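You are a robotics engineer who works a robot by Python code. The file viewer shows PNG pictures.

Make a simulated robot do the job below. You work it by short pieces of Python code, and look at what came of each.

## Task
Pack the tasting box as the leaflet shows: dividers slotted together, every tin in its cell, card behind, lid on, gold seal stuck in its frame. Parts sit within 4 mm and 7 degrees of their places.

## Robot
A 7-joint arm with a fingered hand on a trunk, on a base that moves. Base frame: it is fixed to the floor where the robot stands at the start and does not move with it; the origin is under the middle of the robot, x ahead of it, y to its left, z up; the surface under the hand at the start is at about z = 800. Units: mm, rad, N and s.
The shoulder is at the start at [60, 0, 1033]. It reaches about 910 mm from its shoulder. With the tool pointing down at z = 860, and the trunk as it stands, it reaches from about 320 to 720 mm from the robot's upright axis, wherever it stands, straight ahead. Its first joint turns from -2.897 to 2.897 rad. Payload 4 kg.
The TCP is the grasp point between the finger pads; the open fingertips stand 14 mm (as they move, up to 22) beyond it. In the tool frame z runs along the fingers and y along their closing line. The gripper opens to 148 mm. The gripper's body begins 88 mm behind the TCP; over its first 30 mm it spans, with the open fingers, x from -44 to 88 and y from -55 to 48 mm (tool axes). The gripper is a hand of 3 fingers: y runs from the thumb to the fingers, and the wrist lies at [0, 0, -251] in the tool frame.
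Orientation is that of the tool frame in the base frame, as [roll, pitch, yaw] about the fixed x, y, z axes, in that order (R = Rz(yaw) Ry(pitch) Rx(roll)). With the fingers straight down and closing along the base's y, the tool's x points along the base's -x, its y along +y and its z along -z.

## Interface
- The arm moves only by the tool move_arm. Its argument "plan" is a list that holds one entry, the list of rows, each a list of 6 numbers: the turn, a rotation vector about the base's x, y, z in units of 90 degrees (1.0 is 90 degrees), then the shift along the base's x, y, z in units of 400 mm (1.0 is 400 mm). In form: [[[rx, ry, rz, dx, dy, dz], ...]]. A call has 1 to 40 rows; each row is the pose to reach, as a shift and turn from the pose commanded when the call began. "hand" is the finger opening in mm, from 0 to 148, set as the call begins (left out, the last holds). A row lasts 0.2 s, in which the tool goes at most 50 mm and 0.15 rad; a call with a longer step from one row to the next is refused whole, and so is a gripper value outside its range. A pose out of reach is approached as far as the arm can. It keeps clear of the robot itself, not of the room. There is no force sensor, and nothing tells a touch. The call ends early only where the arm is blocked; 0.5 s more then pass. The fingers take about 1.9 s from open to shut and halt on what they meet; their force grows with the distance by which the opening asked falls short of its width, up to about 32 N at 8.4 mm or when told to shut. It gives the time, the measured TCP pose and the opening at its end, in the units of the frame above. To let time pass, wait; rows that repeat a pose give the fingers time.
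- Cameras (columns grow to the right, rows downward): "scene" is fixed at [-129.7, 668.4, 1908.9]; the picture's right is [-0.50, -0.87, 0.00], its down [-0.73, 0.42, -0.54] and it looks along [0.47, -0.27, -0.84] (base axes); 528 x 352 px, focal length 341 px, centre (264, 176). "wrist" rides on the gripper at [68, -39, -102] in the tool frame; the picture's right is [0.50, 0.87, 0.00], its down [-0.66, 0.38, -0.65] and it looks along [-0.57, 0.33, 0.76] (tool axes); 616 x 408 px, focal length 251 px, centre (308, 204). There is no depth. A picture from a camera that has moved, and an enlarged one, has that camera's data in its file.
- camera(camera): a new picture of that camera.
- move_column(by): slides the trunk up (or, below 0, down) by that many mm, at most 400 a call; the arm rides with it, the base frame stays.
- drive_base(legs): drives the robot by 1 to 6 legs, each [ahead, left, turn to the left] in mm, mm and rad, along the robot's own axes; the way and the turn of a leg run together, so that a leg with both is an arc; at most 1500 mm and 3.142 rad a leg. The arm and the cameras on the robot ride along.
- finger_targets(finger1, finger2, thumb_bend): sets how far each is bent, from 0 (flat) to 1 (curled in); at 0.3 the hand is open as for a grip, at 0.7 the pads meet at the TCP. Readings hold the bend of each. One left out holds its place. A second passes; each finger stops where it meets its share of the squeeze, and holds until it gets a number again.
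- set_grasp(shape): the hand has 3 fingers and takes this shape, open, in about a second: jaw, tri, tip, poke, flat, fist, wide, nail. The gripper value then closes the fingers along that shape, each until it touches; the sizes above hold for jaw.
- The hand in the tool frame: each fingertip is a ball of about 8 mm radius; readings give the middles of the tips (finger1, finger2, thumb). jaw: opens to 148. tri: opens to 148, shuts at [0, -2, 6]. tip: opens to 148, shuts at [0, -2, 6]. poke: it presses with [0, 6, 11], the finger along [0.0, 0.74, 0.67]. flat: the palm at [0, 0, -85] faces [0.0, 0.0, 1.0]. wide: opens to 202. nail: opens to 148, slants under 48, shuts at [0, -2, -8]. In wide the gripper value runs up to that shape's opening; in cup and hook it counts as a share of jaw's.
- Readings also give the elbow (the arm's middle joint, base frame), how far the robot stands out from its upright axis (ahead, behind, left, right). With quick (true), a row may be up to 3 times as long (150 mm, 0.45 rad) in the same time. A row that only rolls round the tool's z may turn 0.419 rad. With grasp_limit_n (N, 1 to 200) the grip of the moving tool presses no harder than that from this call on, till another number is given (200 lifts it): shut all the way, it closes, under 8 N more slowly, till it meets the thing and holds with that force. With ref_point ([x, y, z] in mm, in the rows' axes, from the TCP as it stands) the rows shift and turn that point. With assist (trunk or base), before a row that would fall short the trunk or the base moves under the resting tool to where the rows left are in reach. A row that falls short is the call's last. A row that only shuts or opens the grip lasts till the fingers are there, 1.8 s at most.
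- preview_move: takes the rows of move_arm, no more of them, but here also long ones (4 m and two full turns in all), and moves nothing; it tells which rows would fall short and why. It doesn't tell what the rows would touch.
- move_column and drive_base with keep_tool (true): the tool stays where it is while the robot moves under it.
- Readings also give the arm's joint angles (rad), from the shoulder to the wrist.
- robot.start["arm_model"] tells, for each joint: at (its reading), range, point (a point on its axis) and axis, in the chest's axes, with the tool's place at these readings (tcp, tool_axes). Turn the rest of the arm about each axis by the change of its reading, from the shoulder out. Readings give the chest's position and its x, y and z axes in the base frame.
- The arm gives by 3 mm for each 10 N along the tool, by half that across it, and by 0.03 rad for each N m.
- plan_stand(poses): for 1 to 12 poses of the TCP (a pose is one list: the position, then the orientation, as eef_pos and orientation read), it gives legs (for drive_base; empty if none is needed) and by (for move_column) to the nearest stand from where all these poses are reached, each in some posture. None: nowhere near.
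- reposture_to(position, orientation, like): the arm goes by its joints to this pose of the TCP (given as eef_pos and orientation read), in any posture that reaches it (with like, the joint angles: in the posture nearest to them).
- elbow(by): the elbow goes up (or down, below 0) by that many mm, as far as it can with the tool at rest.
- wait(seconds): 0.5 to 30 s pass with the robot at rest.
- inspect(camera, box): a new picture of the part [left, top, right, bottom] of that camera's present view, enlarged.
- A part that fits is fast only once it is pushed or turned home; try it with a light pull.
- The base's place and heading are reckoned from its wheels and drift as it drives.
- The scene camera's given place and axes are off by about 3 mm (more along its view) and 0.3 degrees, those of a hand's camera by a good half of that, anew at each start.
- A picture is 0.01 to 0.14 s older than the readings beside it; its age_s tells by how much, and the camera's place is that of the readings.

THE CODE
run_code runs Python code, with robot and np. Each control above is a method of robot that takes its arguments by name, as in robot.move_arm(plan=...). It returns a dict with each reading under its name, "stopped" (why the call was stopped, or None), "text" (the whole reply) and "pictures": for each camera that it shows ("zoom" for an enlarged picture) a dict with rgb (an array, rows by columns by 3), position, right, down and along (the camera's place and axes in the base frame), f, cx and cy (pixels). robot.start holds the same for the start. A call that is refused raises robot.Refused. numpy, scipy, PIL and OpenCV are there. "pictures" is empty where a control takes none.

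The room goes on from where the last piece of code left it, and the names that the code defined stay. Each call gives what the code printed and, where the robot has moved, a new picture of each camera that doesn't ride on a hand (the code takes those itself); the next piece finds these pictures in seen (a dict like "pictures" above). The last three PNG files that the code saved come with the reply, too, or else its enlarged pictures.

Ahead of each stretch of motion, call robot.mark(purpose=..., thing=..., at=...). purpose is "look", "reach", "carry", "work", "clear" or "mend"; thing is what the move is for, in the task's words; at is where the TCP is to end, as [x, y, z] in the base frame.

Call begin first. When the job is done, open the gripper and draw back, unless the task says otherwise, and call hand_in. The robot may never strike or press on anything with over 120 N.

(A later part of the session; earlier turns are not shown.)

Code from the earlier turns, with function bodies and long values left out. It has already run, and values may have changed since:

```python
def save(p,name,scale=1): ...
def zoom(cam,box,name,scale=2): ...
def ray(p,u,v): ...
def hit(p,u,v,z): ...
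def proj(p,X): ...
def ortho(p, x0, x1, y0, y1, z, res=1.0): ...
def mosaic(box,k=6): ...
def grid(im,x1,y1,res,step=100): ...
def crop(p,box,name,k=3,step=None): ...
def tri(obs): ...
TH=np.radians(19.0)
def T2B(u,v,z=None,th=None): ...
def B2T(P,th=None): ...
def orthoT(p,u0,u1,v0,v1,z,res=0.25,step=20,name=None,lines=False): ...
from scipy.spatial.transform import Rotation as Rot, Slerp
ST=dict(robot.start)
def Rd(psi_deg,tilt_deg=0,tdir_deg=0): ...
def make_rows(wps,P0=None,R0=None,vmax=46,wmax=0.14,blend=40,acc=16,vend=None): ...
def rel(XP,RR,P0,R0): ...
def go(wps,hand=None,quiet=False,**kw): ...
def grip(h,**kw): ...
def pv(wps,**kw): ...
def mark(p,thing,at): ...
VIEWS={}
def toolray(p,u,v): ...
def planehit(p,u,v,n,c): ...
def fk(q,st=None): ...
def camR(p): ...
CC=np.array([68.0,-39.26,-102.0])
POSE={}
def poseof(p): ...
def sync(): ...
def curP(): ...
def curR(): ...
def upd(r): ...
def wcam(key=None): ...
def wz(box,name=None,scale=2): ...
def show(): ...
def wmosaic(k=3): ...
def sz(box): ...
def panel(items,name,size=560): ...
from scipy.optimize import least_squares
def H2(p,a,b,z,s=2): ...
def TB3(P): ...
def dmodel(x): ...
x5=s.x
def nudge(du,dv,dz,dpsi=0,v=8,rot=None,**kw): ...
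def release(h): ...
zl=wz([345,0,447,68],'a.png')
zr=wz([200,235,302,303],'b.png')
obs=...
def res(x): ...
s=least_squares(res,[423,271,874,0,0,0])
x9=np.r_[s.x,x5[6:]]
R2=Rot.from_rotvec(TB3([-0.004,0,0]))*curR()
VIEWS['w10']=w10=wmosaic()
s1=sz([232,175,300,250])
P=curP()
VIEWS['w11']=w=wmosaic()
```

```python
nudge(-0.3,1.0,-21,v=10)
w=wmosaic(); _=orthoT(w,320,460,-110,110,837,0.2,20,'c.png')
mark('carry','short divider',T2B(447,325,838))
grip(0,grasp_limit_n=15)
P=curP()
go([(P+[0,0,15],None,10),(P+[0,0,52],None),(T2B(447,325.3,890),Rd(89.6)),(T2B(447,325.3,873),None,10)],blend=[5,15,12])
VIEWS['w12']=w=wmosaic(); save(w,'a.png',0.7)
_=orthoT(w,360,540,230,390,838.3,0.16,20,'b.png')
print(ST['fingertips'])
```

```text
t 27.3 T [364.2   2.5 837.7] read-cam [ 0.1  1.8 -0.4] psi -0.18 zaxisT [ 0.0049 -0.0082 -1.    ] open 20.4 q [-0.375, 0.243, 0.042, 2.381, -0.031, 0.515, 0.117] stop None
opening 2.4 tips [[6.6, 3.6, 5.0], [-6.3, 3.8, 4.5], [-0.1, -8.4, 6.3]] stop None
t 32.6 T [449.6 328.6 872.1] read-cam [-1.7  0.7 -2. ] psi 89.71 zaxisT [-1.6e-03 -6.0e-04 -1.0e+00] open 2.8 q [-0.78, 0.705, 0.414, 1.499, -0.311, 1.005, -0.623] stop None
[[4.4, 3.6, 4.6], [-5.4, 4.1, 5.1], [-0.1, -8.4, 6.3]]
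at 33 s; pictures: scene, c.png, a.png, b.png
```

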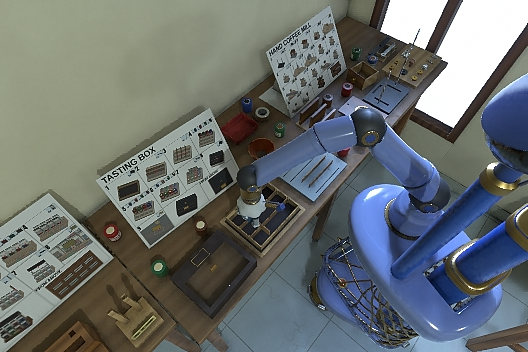

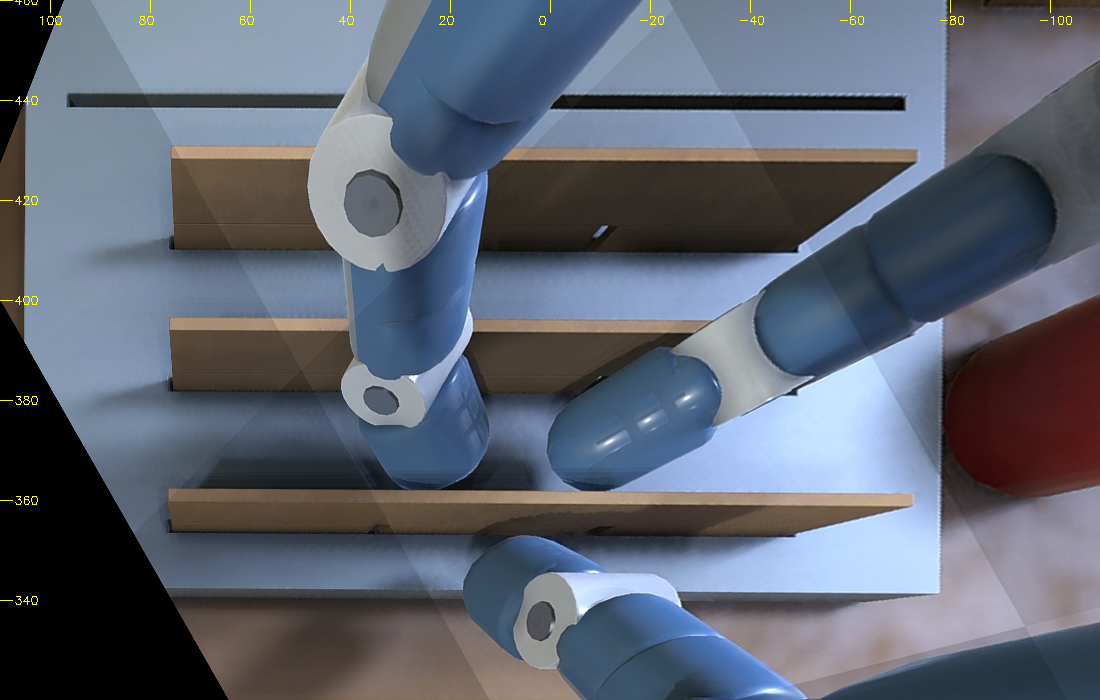

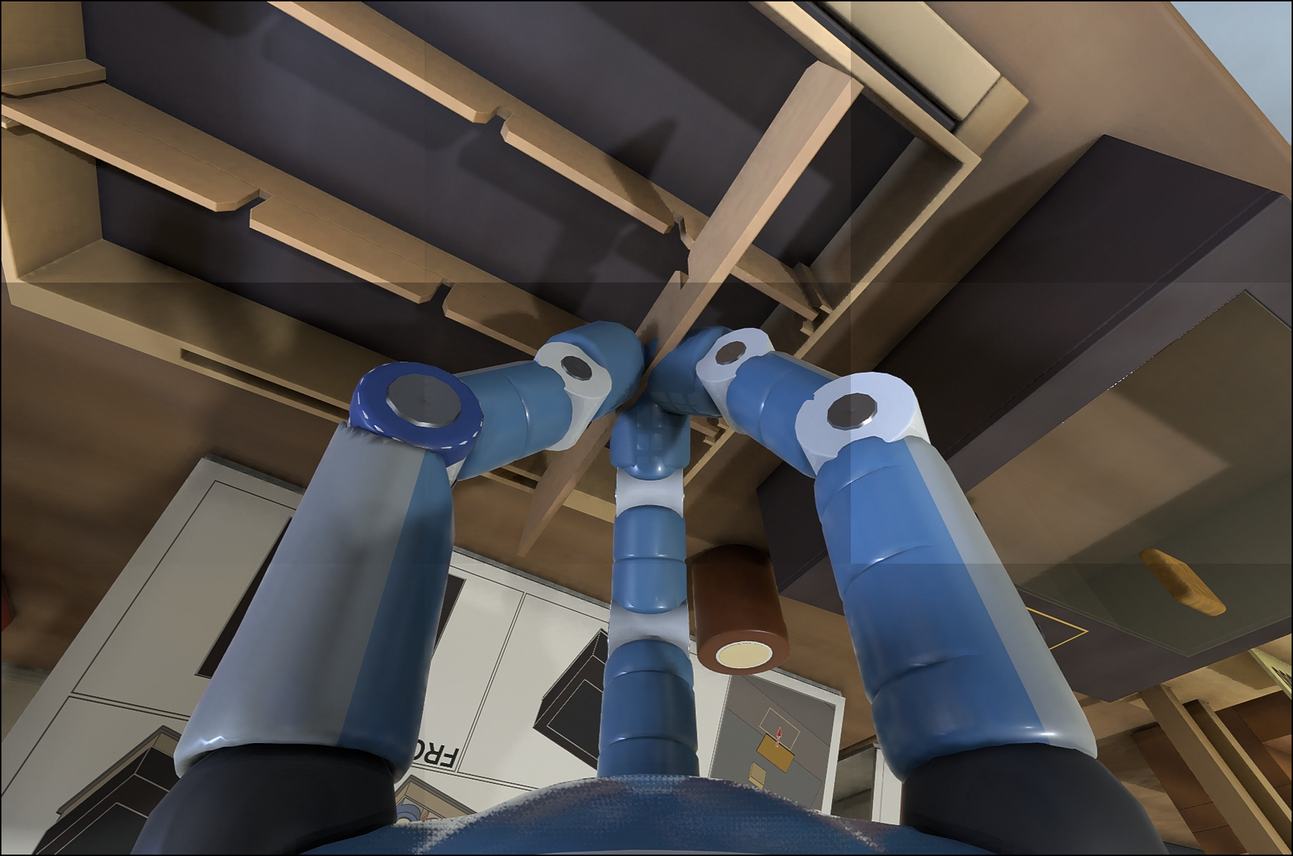

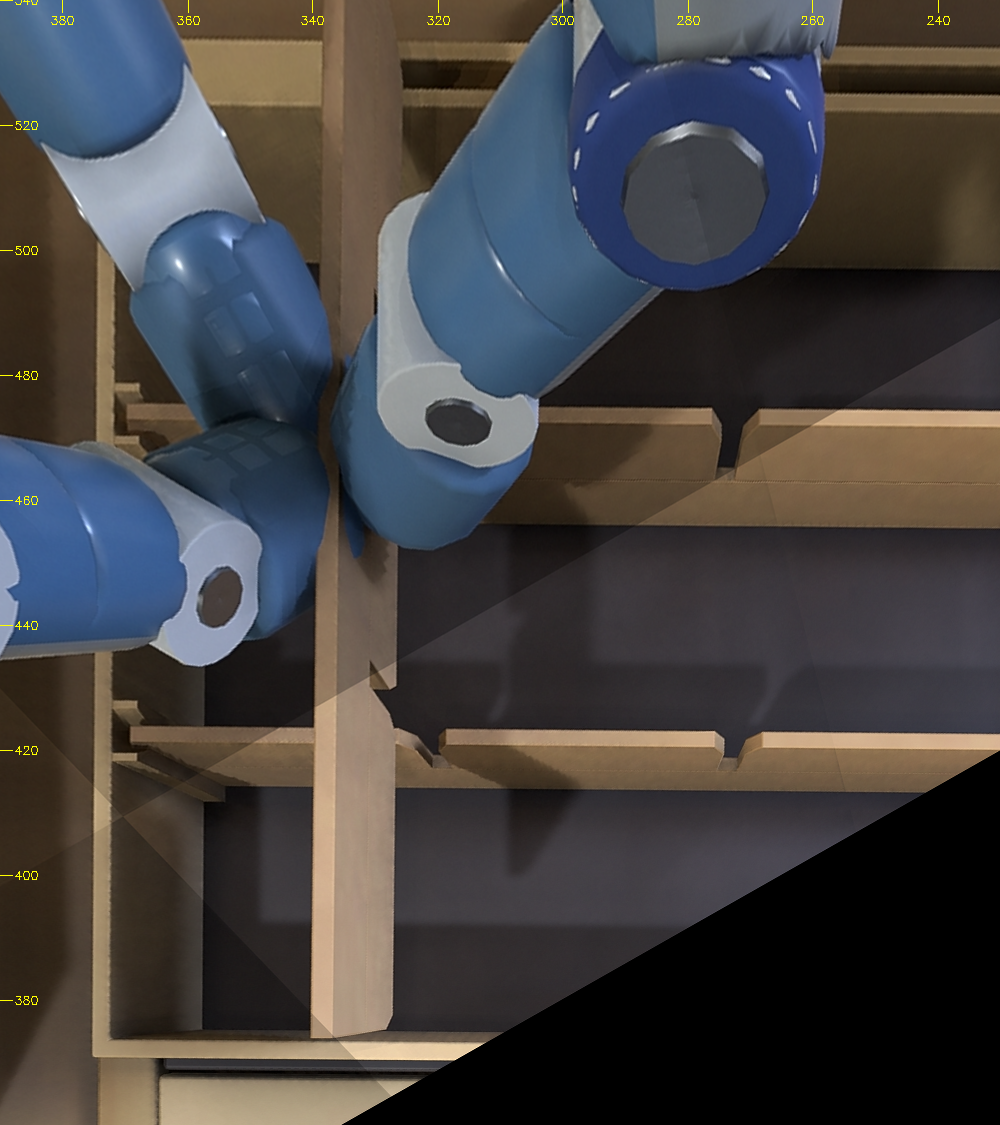

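```python
za=wz([310,20,460,145],'a.png')
zb=wz([230,190,320,275],'b.png')
s1=sz([222,180,290,245]); 
panel([(s1,T2B(447,323,850),90,[])],'c.png',800)
```

```text
at 33 s; pictures: a.png, b.png, c.png
```

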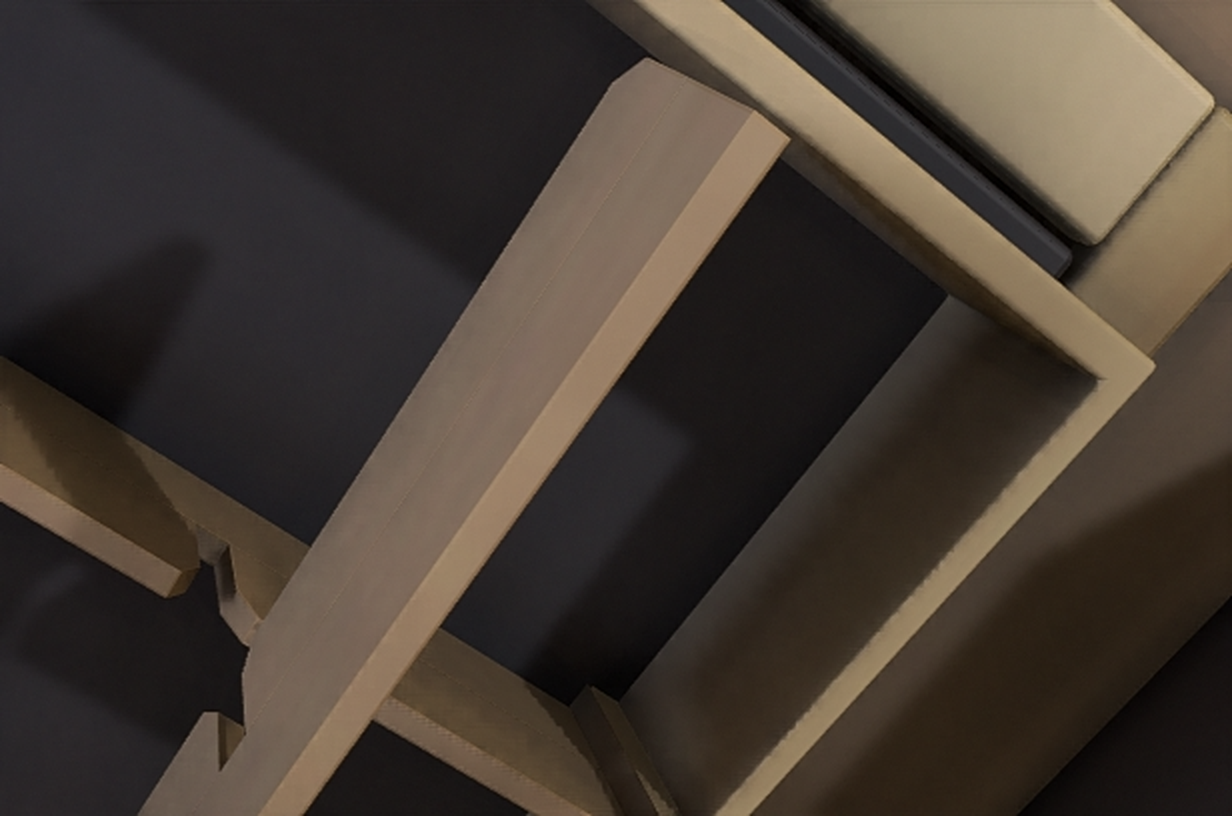

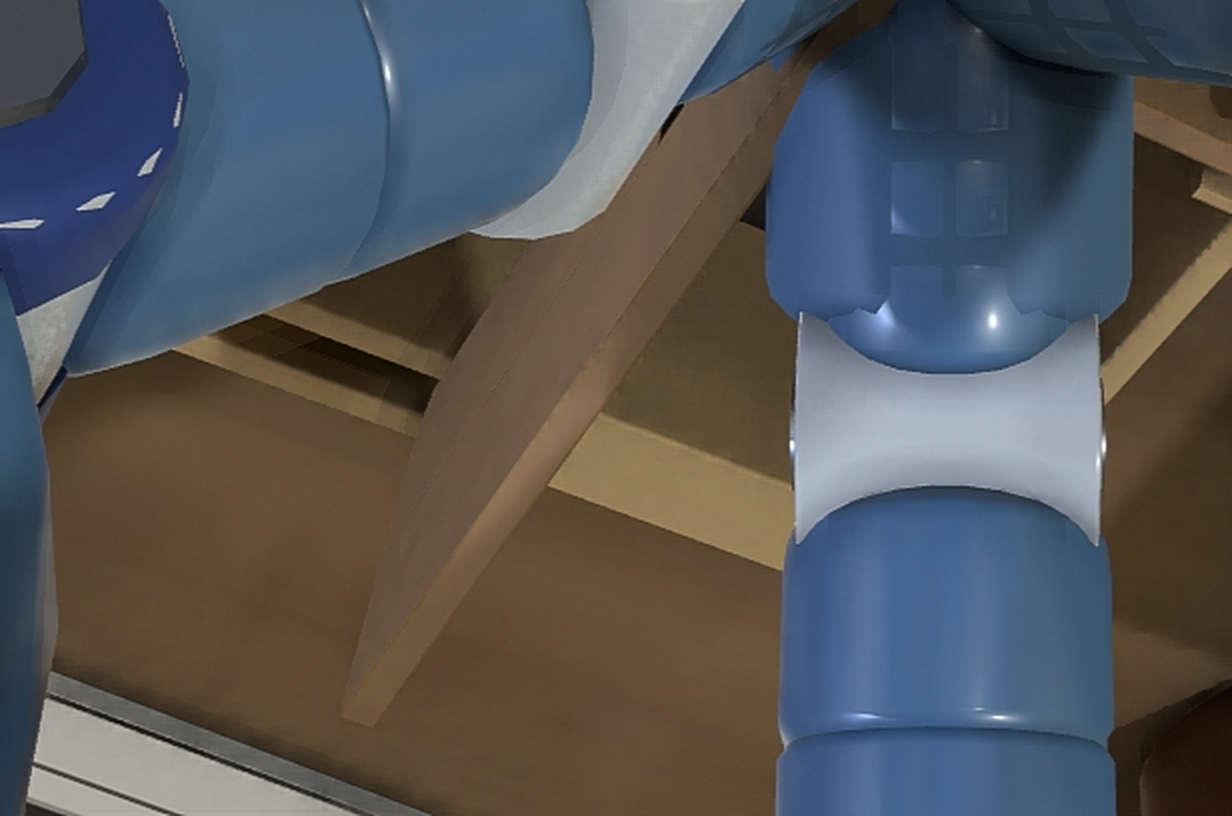

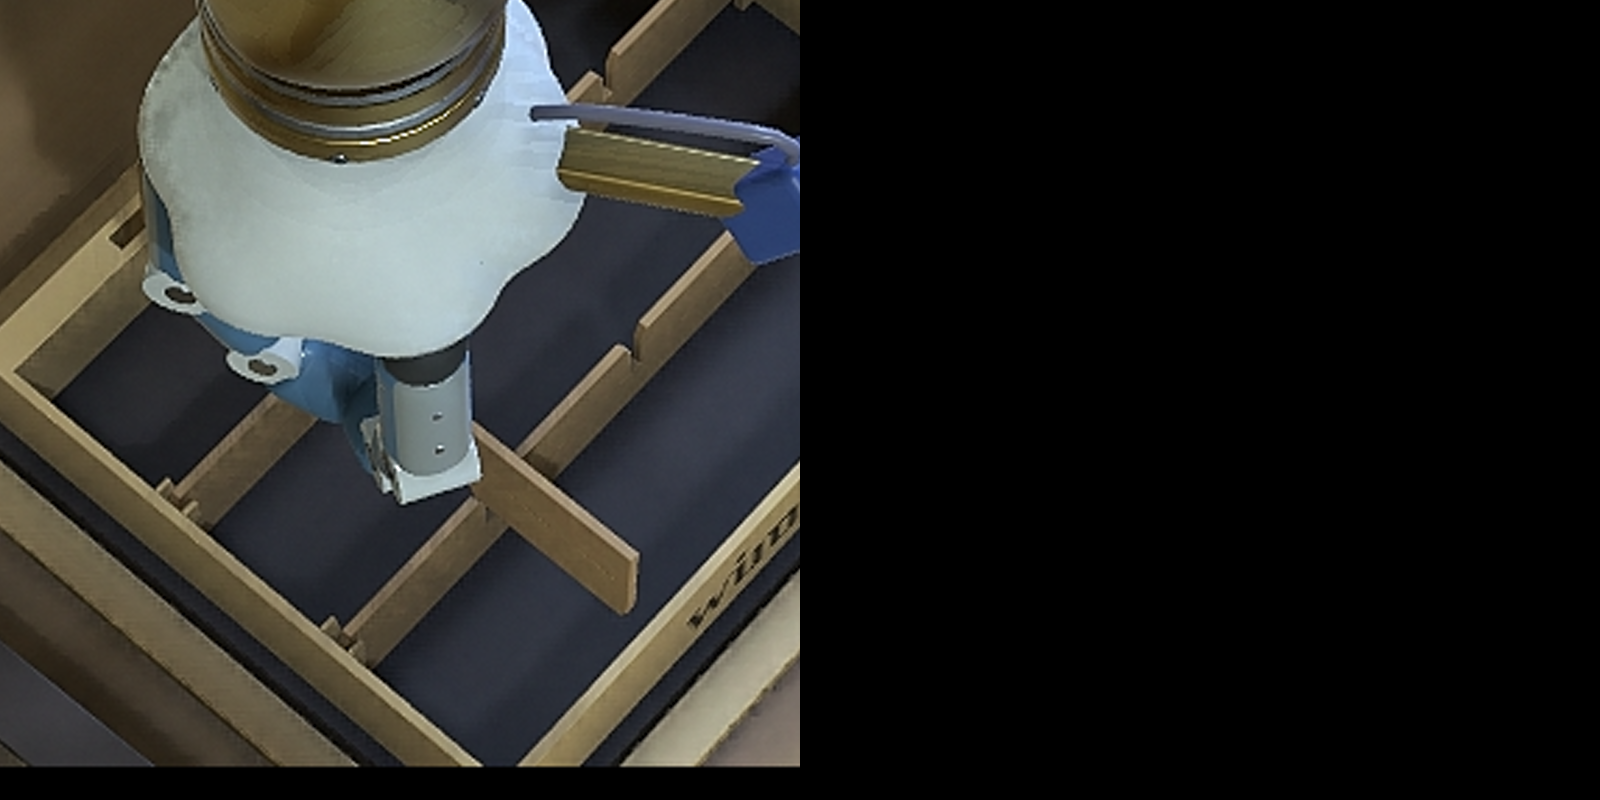

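```python
def smodel(x):
    c=x[:3]; R=Rot.from_rotvec(x[3:6]); Hh,c1,c2,L=x[6:10]; t=1.5
    pts=np.array([[-L/2,-t,0],[-L/2,t,0],[-L/2,-t,-Hh+c2],[-L/2+c1,-t,-Hh],[-25.4-1.8,-t,-Hh/2+0.3],[-25.4+1.8,-t,-Hh/2+0.3],[L/2,-t,0],[L/2,t,0],[-25.4,0,-Hh],[25.4,0,-Hh],[-25.4,0,0],[25.4,0,0]])
    return TB3(R.apply(pts)+c)
def sfit(obs,x0,shape=None):
    def res(x):
        xx=x if shape is None else np.r_[x,shape]
        P=smodel(xx); r=np.concatenate([(proj(p,P[i])*2-[a,b])*1000/p['f'] for i,(p,a,b) in enumerate(obs) if a is not None])
        return r if shape is not None else np.r_[r,(x[9]-147.7)*10,(x[6]-30)*3]
    s=least_squares(res,x0); print(s.x.round(3)); print(s.fun.round(1))
    xx=s.x if shape is None else np.r_[s.x,shape]
    print('slots bottom / top',B2T(smodel(xx))[8:].round(1).tolist()); return xx
x12=sfit([(za,755,111),(za,790,139),(za,646,57),(za,613,83),(za,245,735),(za,220,769),(zb,340,716),(zb,374,726)],[448,325,873,0,0,0,30,2,4,147.7])
for z in(838.7,839.7):
    print('slot',[H2(za,*q,z) for q in[(181,573),(167,598),(249,644)]],'corner',H2(za,1103,378,z),H2(za,1155,367,z),'long top',H2(za,0,464,z),H2(za,0,500,z),H2(za,390,696,z),H2(za,372,719,z))
```

```text
[ 4.49842e+02  3.25018e+02  8.73715e+02  4.40000e-02  6.00000e-03
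 -9.00000e-03  2.95720e+01  1.96500e+00  3.91400e+00  1.47781e+02]
[-5.  -4.2  5.3  4.5 -0.3  0.6 -0.3 -0.2  0.7 -3.4 -0.6  2.6 -2.4 -1.9
  2.6  1.9  0.8 -1.3]
slots bottom / top [[424.3, 326.6, 844.3], [475.1, 326.1, 844.0], [424.4, 325.3, 873.9], [475.2, 324.8, 873.6]]
slot [array([420.86, 318.55, 838.7 ]), array([423.2, 318.6, 838.7]), array([423.12, 326.62, 838.7 ])] corner [373.52 372.06 838.7 ] [371.04 374.85 838.7 ] long top [420.62 301.76 838.7 ] [423.06 303.   838.7 ] [420.96 339.68 838.7 ] [423.44 339.54 838.7 ]
slot [array([420.57, 318.34, 839.7 ]), array([422.89, 318.39, 839.7 ]), array([422.81, 326.35, 839.7 ])] corner [373.57 371.45 839.7 ] [371.12 374.22 839.7 ] long top [420.33 301.67 839.7 ] [422.75 302.9  839.7 ] [420.67 339.31 839.7 ] [423.13 339.18 839.7 ]
at 33 s; pictures: none, as the robot has not moved
```

```python
P=curP(); R2=curR()
go([(P+T2B(-1.7,-2.8,-3),R2,4),(P+T2B(-1.7,-2.8,-12),R2,7),(P+T2B(-1.7,-2.5,-33),R2,6)],blend=1)
print(ST['fingertips'])
VIEWS['w13']=w=wmosaic(); save(w,'a.png',0.7)
za=wz([310,20,460,145],'b.png')
s1=sz([222,180,290,245]); 
panel([(s1,T2B(447,323,850),90,[])],'c.png',700)
```

```text
t 34.3 T [445.6 324.2 839.3] read-cam [ 0.9  0.9 -0.5] psi 89.87 zaxisT [-2.9e-03  4.0e-04 -1.0e+00] open 2.8 q [-0.784, 0.744, 0.398, 1.541, -0.33, 0.927, -0.609] stop None
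[[4.4, 3.6, 4.6], [-5.4, 4.1, 5.1], [-0.1, -8.4, 6.3]]
at 34 s; pictures: scene, a.png, b.png, c.png
```

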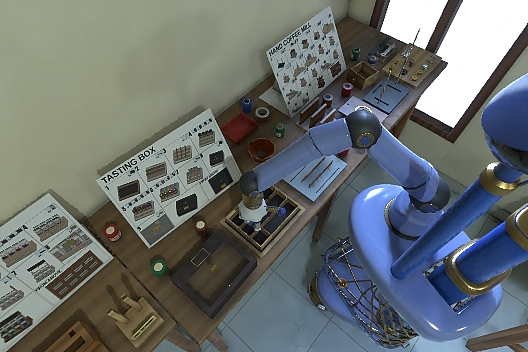

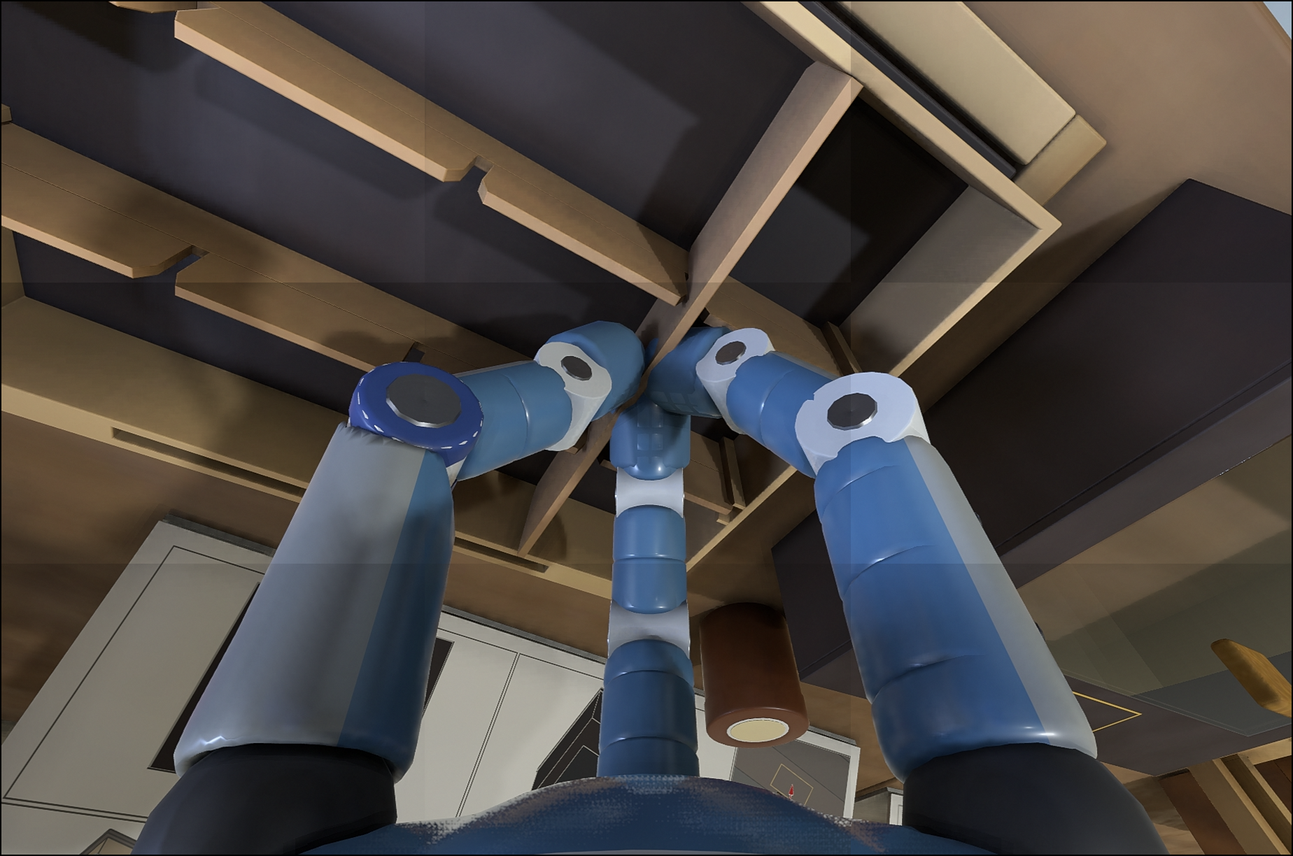

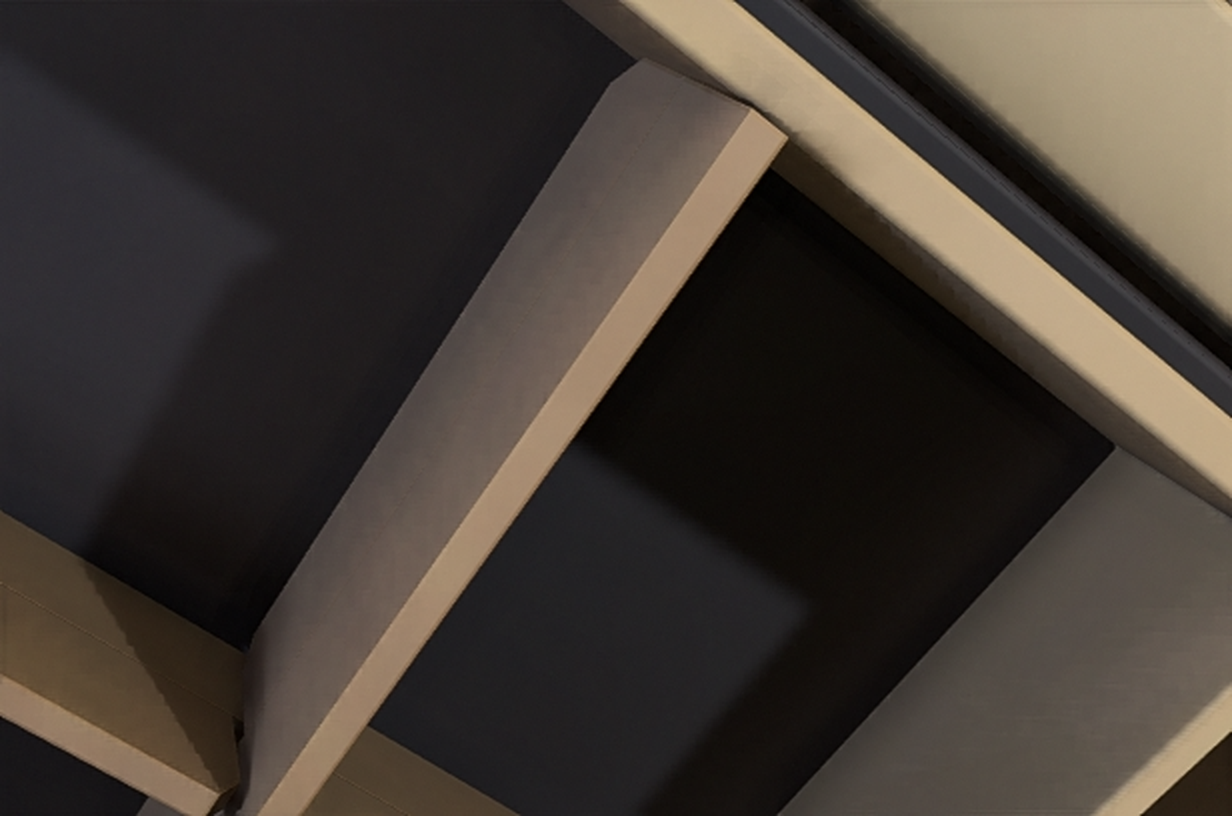

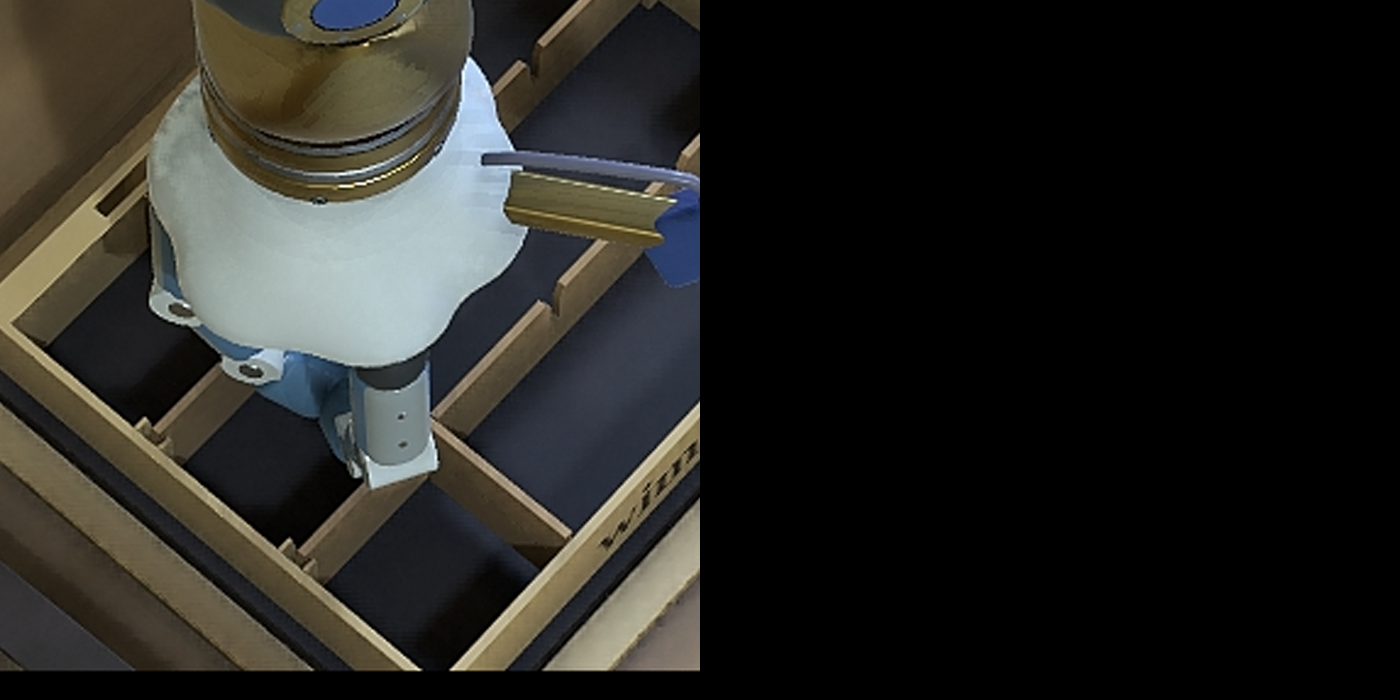

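```python
OFF=np.array([1.6,1.15,0.0])
CMD={}
def rmix(A,B,a): return Rot.from_rotvec((B*A.inv()).as_rotvec()*a)*A
def measure(r):
    p=robot.camera(camera='wrist')['pictures']['wrist']; Pc,Rc=poseof(p)
    Pm=0.5*(Pc+Rc.apply(OFF)+np.array(r['eef_pos'])); Rm=Rc
    return Pm,Rm
def upd(r,reset=False,alpha=0.3):
    for k,v in r.items():
        if k!='pictures': ST[k]=v
    if 'eef_pos' in r:
        Pm,Rm=measure(r)
        if reset or r.get('stopped') or 'P' not in CMD: CMD['P'],CMD['R']=Pm,Rm
        CMD['err']=B2T(Pm-CMD['P'])
        CMD['P']=CMD['P']+alpha*(Pm-CMD['P']); CMD['R']=rmix(CMD['R'],Rm,alpha*0.7)
        POSE['P']=0.3*CMD['P']+0.7*Pm; POSE['R']=Rm
    return r
def repose(p):
    p['P'],p['R']=POSE['P'].copy(),POSE['R']; p['position']=p['P']+p['R'].apply(CC); return p
def sync(): return repose(robot.camera(camera='wrist')['pictures']['wrist'])
def wz(box,name=None,scale=2):
    p=repose(robot.inspect(camera='wrist',box=box)['pictures']['zoom'])
    if name: save(p,name,scale)
    return p
def show():
    R=curR().as_matrix(); y=R[:,1]
    print('t',ST['time'],'T',B2T(curP()).round(1),'err',CMD['err'].round(1),'psi %.2f'%(np.degrees(np.arctan2(y[1],y[0])-TH)),'zaxisT',B2T(R[:,2]).round(4),'open',ST['opening'],'q',ST['joint angles'],'stop',ST.get('stopped'))
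def go(wps,hand=None,quiet=False,alpha=0.3,**kw):
    extra={k:kw.pop(k) for k in list(kw) if k in('grasp_limit_n','assist')}
    XP,RR=make_rows(wps,P0=CMD['P'],R0=CMD['R'],**kw)
    i=0
    while i<len(XP):
        a=dict(plan=[rel(XP[i:i+40],RR[i:i+40],CMD['P'],CMD['R'])],**extra)
        if hand is not None and i==0: a['hand']=hand
        r=robot.move_arm(**a)
        j=min(i+40,len(XP))-1; CMD['P'],CMD['R']=XP[j].copy(),RR[j]
        upd(r,alpha=alpha)
        if r['stopped']: print('STOPPED',r['text']); break
        if np.linalg.norm(CMD['err'])>5: print('OFF TARGET',r['text'])
        i+=40
    if not quiet: show()
    return r
def nudge(du,dv,dz,dpsi=0,v=8,rot=None,**kw):
    R=Rot.from_rotvec([0,0,np.radians(dpsi)])*CMD['R']
    if rot is not None: R=Rot.from_rotvec(TB3(rot))*R
    return go([(CMD['P']+T2B(du,dv,dz),R,v)],**kw)
def grip(h,**kw):
    r=upd(robot.move_arm(plan=[[[0]*6]],hand=h,**kw),alpha=0); print('opening',ST['opening'],'tips',ST['fingertips'],'stop',r['stopped']); return r
def release(h): return upd(robot.move_arm(plan=[[[0]*6]],hand=h),alpha=0)
def pv(wps,**kw):
    XP,RR=make_rows(wps,P0=CMD['P'],R0=CMD['R'],**kw); idx=np.unique(np.linspace(0,len(XP)-1,min(40,len(XP))).round().astype(int))
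    r=robot.preview_move(plan=[rel(XP[idx],RR[idx],CMD['P'],CMD['R'])]); print(len(XP),'rows;',r['text']); return r
upd(dict(ST),reset=True); show()
mark('clear','short divider',curP()+[0,0,45])
release(12); print(ST['opening'],ST['fingertips'])
za=wz([310,20,460,145],'c.png',1.5)
P=CMD['P']
mark('reach','short divider',T2B(399,4,837))
go([(P+[0,0,45],None),(T2B(399.5,4.5,884),Rd(-0.3)),(T2B(399.5,4.5,858),None,14)],blend=18,hand=None)
```

```text
t 34.3 T [445.2 325.2 839.1] err [0. 0. 0.] psi 89.87 zaxisT [-2.9e-03  4.0e-04 -1.0e+00] open 2.8 q [-0.784, 0.744, 0.398, 1.541, -0.33, 0.927, -0.609] stop None
12.6 [[9.0, 6.4, 5.9], [-9.8, 5.7, 5.1], [-0.2, -13.8, 5.4]]
t 39.3 T [399.3   4.1 857.9] err [-0.2 -0.5 -0.1] psi -0.41 zaxisT [-0.0049  0.0051 -1.    ] open 13.6 q [-0.367, 0.267, 0.033, 2.243, -0.002, 0.637, 0.077] stop None
at 39 s; pictures: scene, c.png
```

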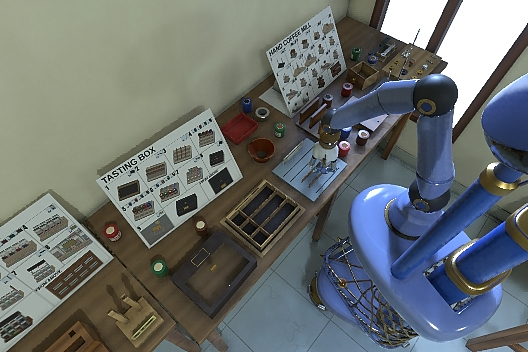

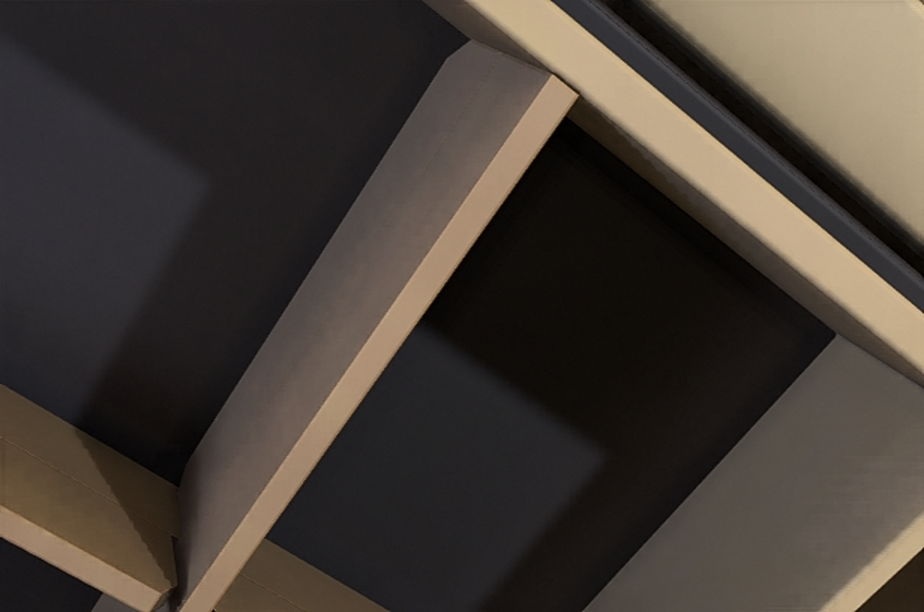

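```python
w=wmosaic(); _=orthoT(w,350,460,-110,110,836.7,0.2,20,'b.png')
zoom('scene',[220,175,310,255],'c.png')
```

```text
at 39 s; pictures: b.png, c.png
```

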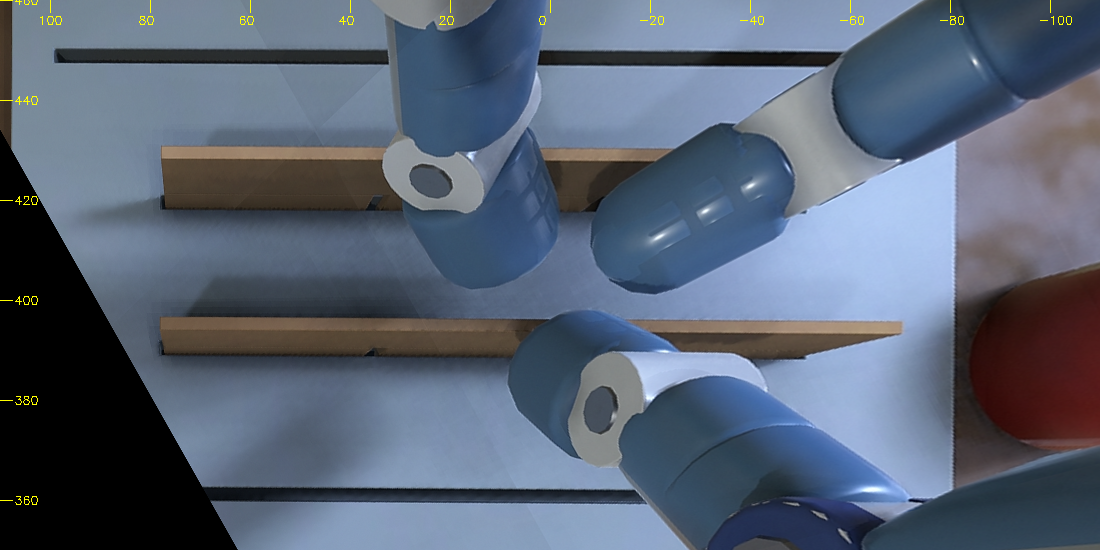

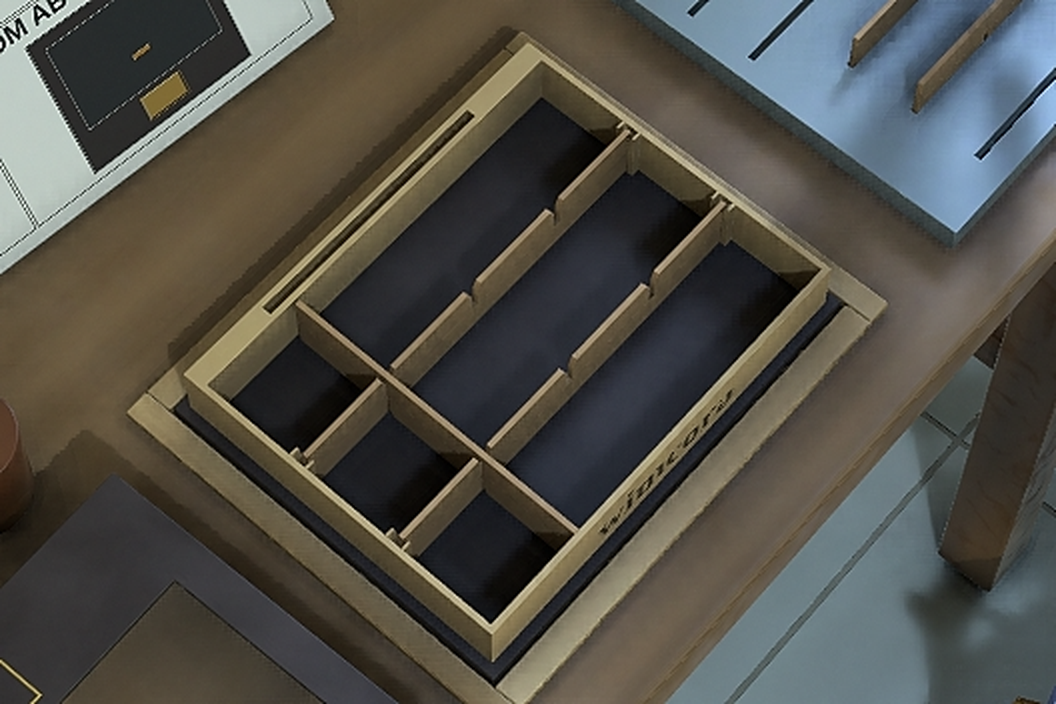

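```python
nudge(-1.3,-0.4,-21,v=10,hand=20)
mark('carry','short divider',T2B(446,274.5,839))
grip(0,grasp_limit_n=15)
P=CMD['P']
go([(P+[0,0,15],None,10),(P+[0,0,52],None),(T2B(446,274.6,888),Rd(89.7)),(T2B(446,274.6,872),None,10)],blend=[5,15,12])
VIEWS['w14']=w=wmosaic()
_=orthoT(w,360,540,180,340,838.7,0.16,20,'c.png')
za=wz([310,20,460,145],'a.png')
zb=wz([230,190,320,275],'b.png')
```

```text
t 40.2 T [398.5   4.5 836.8] err [ 0.5  0.7 -0.2] psi -0.42 zaxisT [-0.0047  0.0052 -1.    ] open 21.3 q [-0.365, 0.318, 0.031, 2.257, -0.005, 0.572, 0.077] stop None
opening 3.1 tips [[7.7, 5.1, 6.3], [-6.5, 3.5, 6.0], [0.5, -12.1, 5.9]] stop None
t 45.4 T [447.3 275.  872.4] err [1.7 0.5 0.5] psi 89.74 zaxisT [ 0.0022 -0.0057 -1.    ] open 1.6 q [-0.686, 0.609, 0.4, 1.665, -0.286, 0.93, -0.698] stop None
at 45 s; pictures: scene, c.png, a.png, b.png
```

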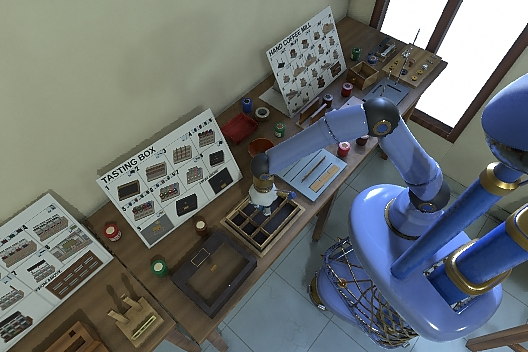

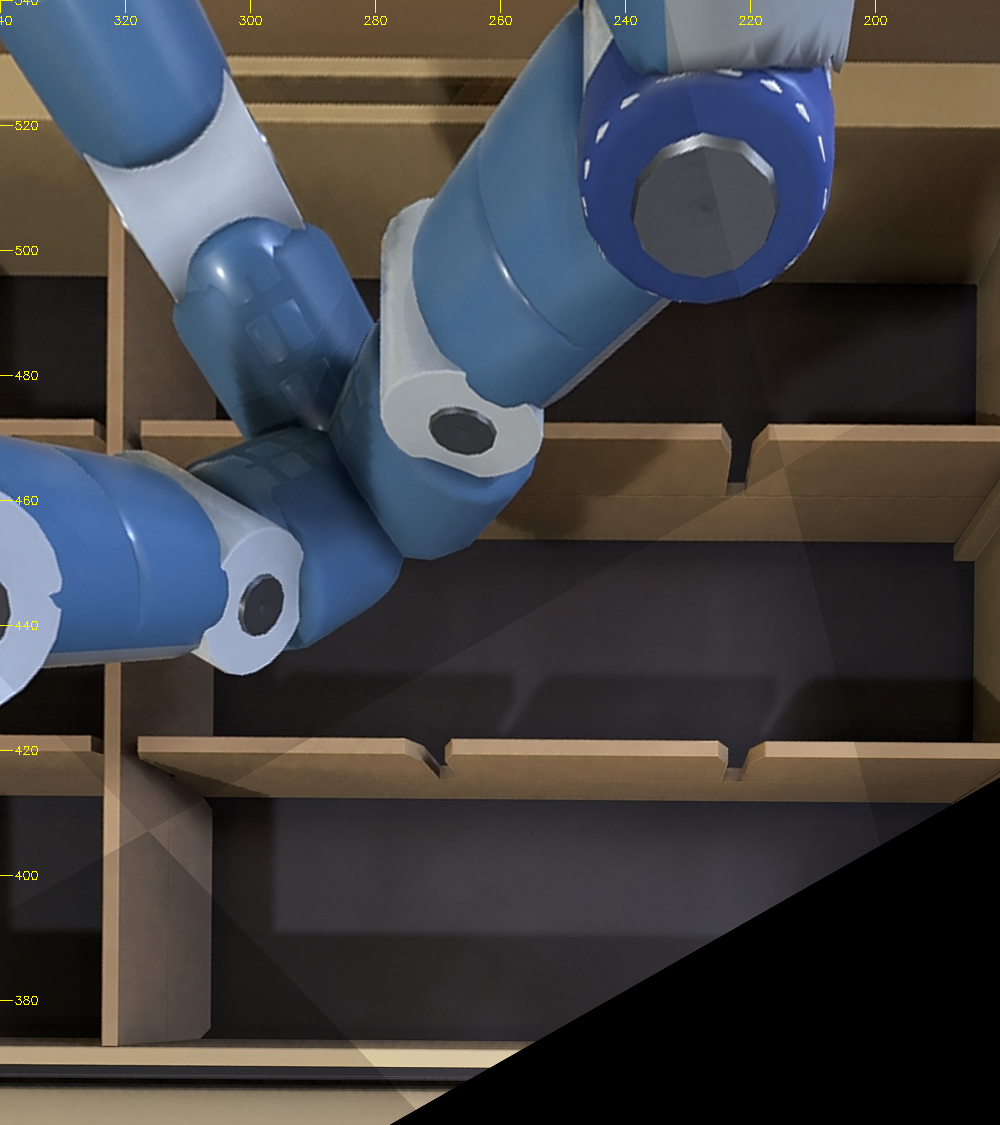

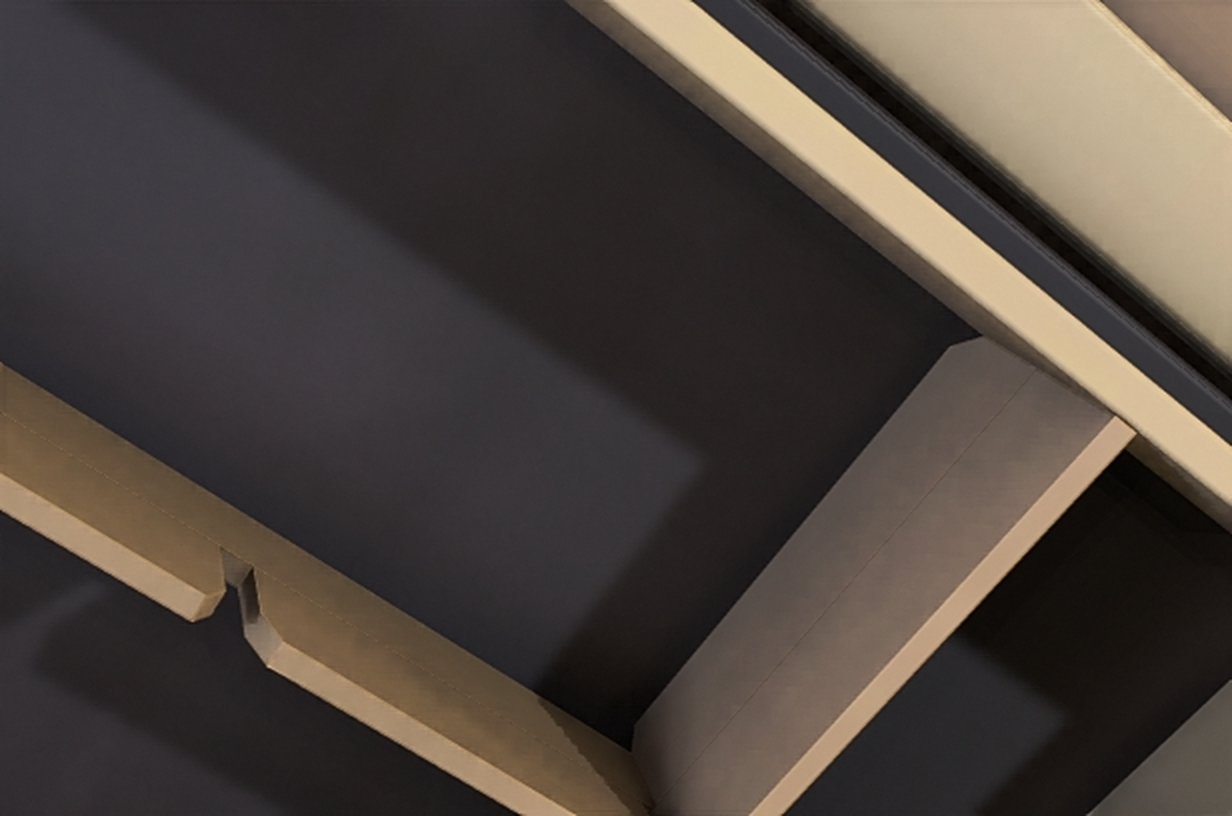

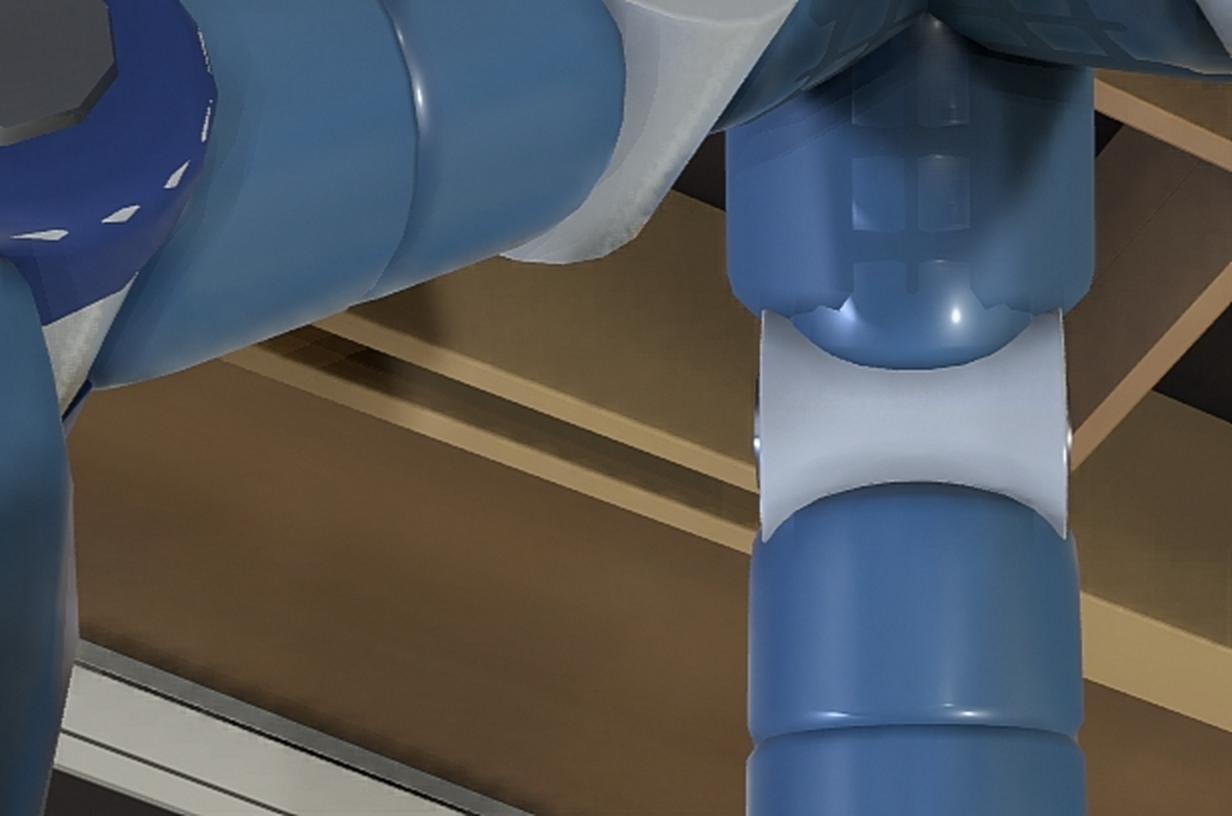

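```python
Sr2=zoom('scene',[280,140,360,205],'a.png')
_=orthoT(Sr2,320,560,-130,140,817,0.25,20,'b.png')
print(ST['fingertips'])
```

```text
[[4.9, 1.9, 5.2], [-5.9, 1.3, 5.1], [0.0, -7.0, 3.7]]
at 45 s; pictures: a.png, b.png
```

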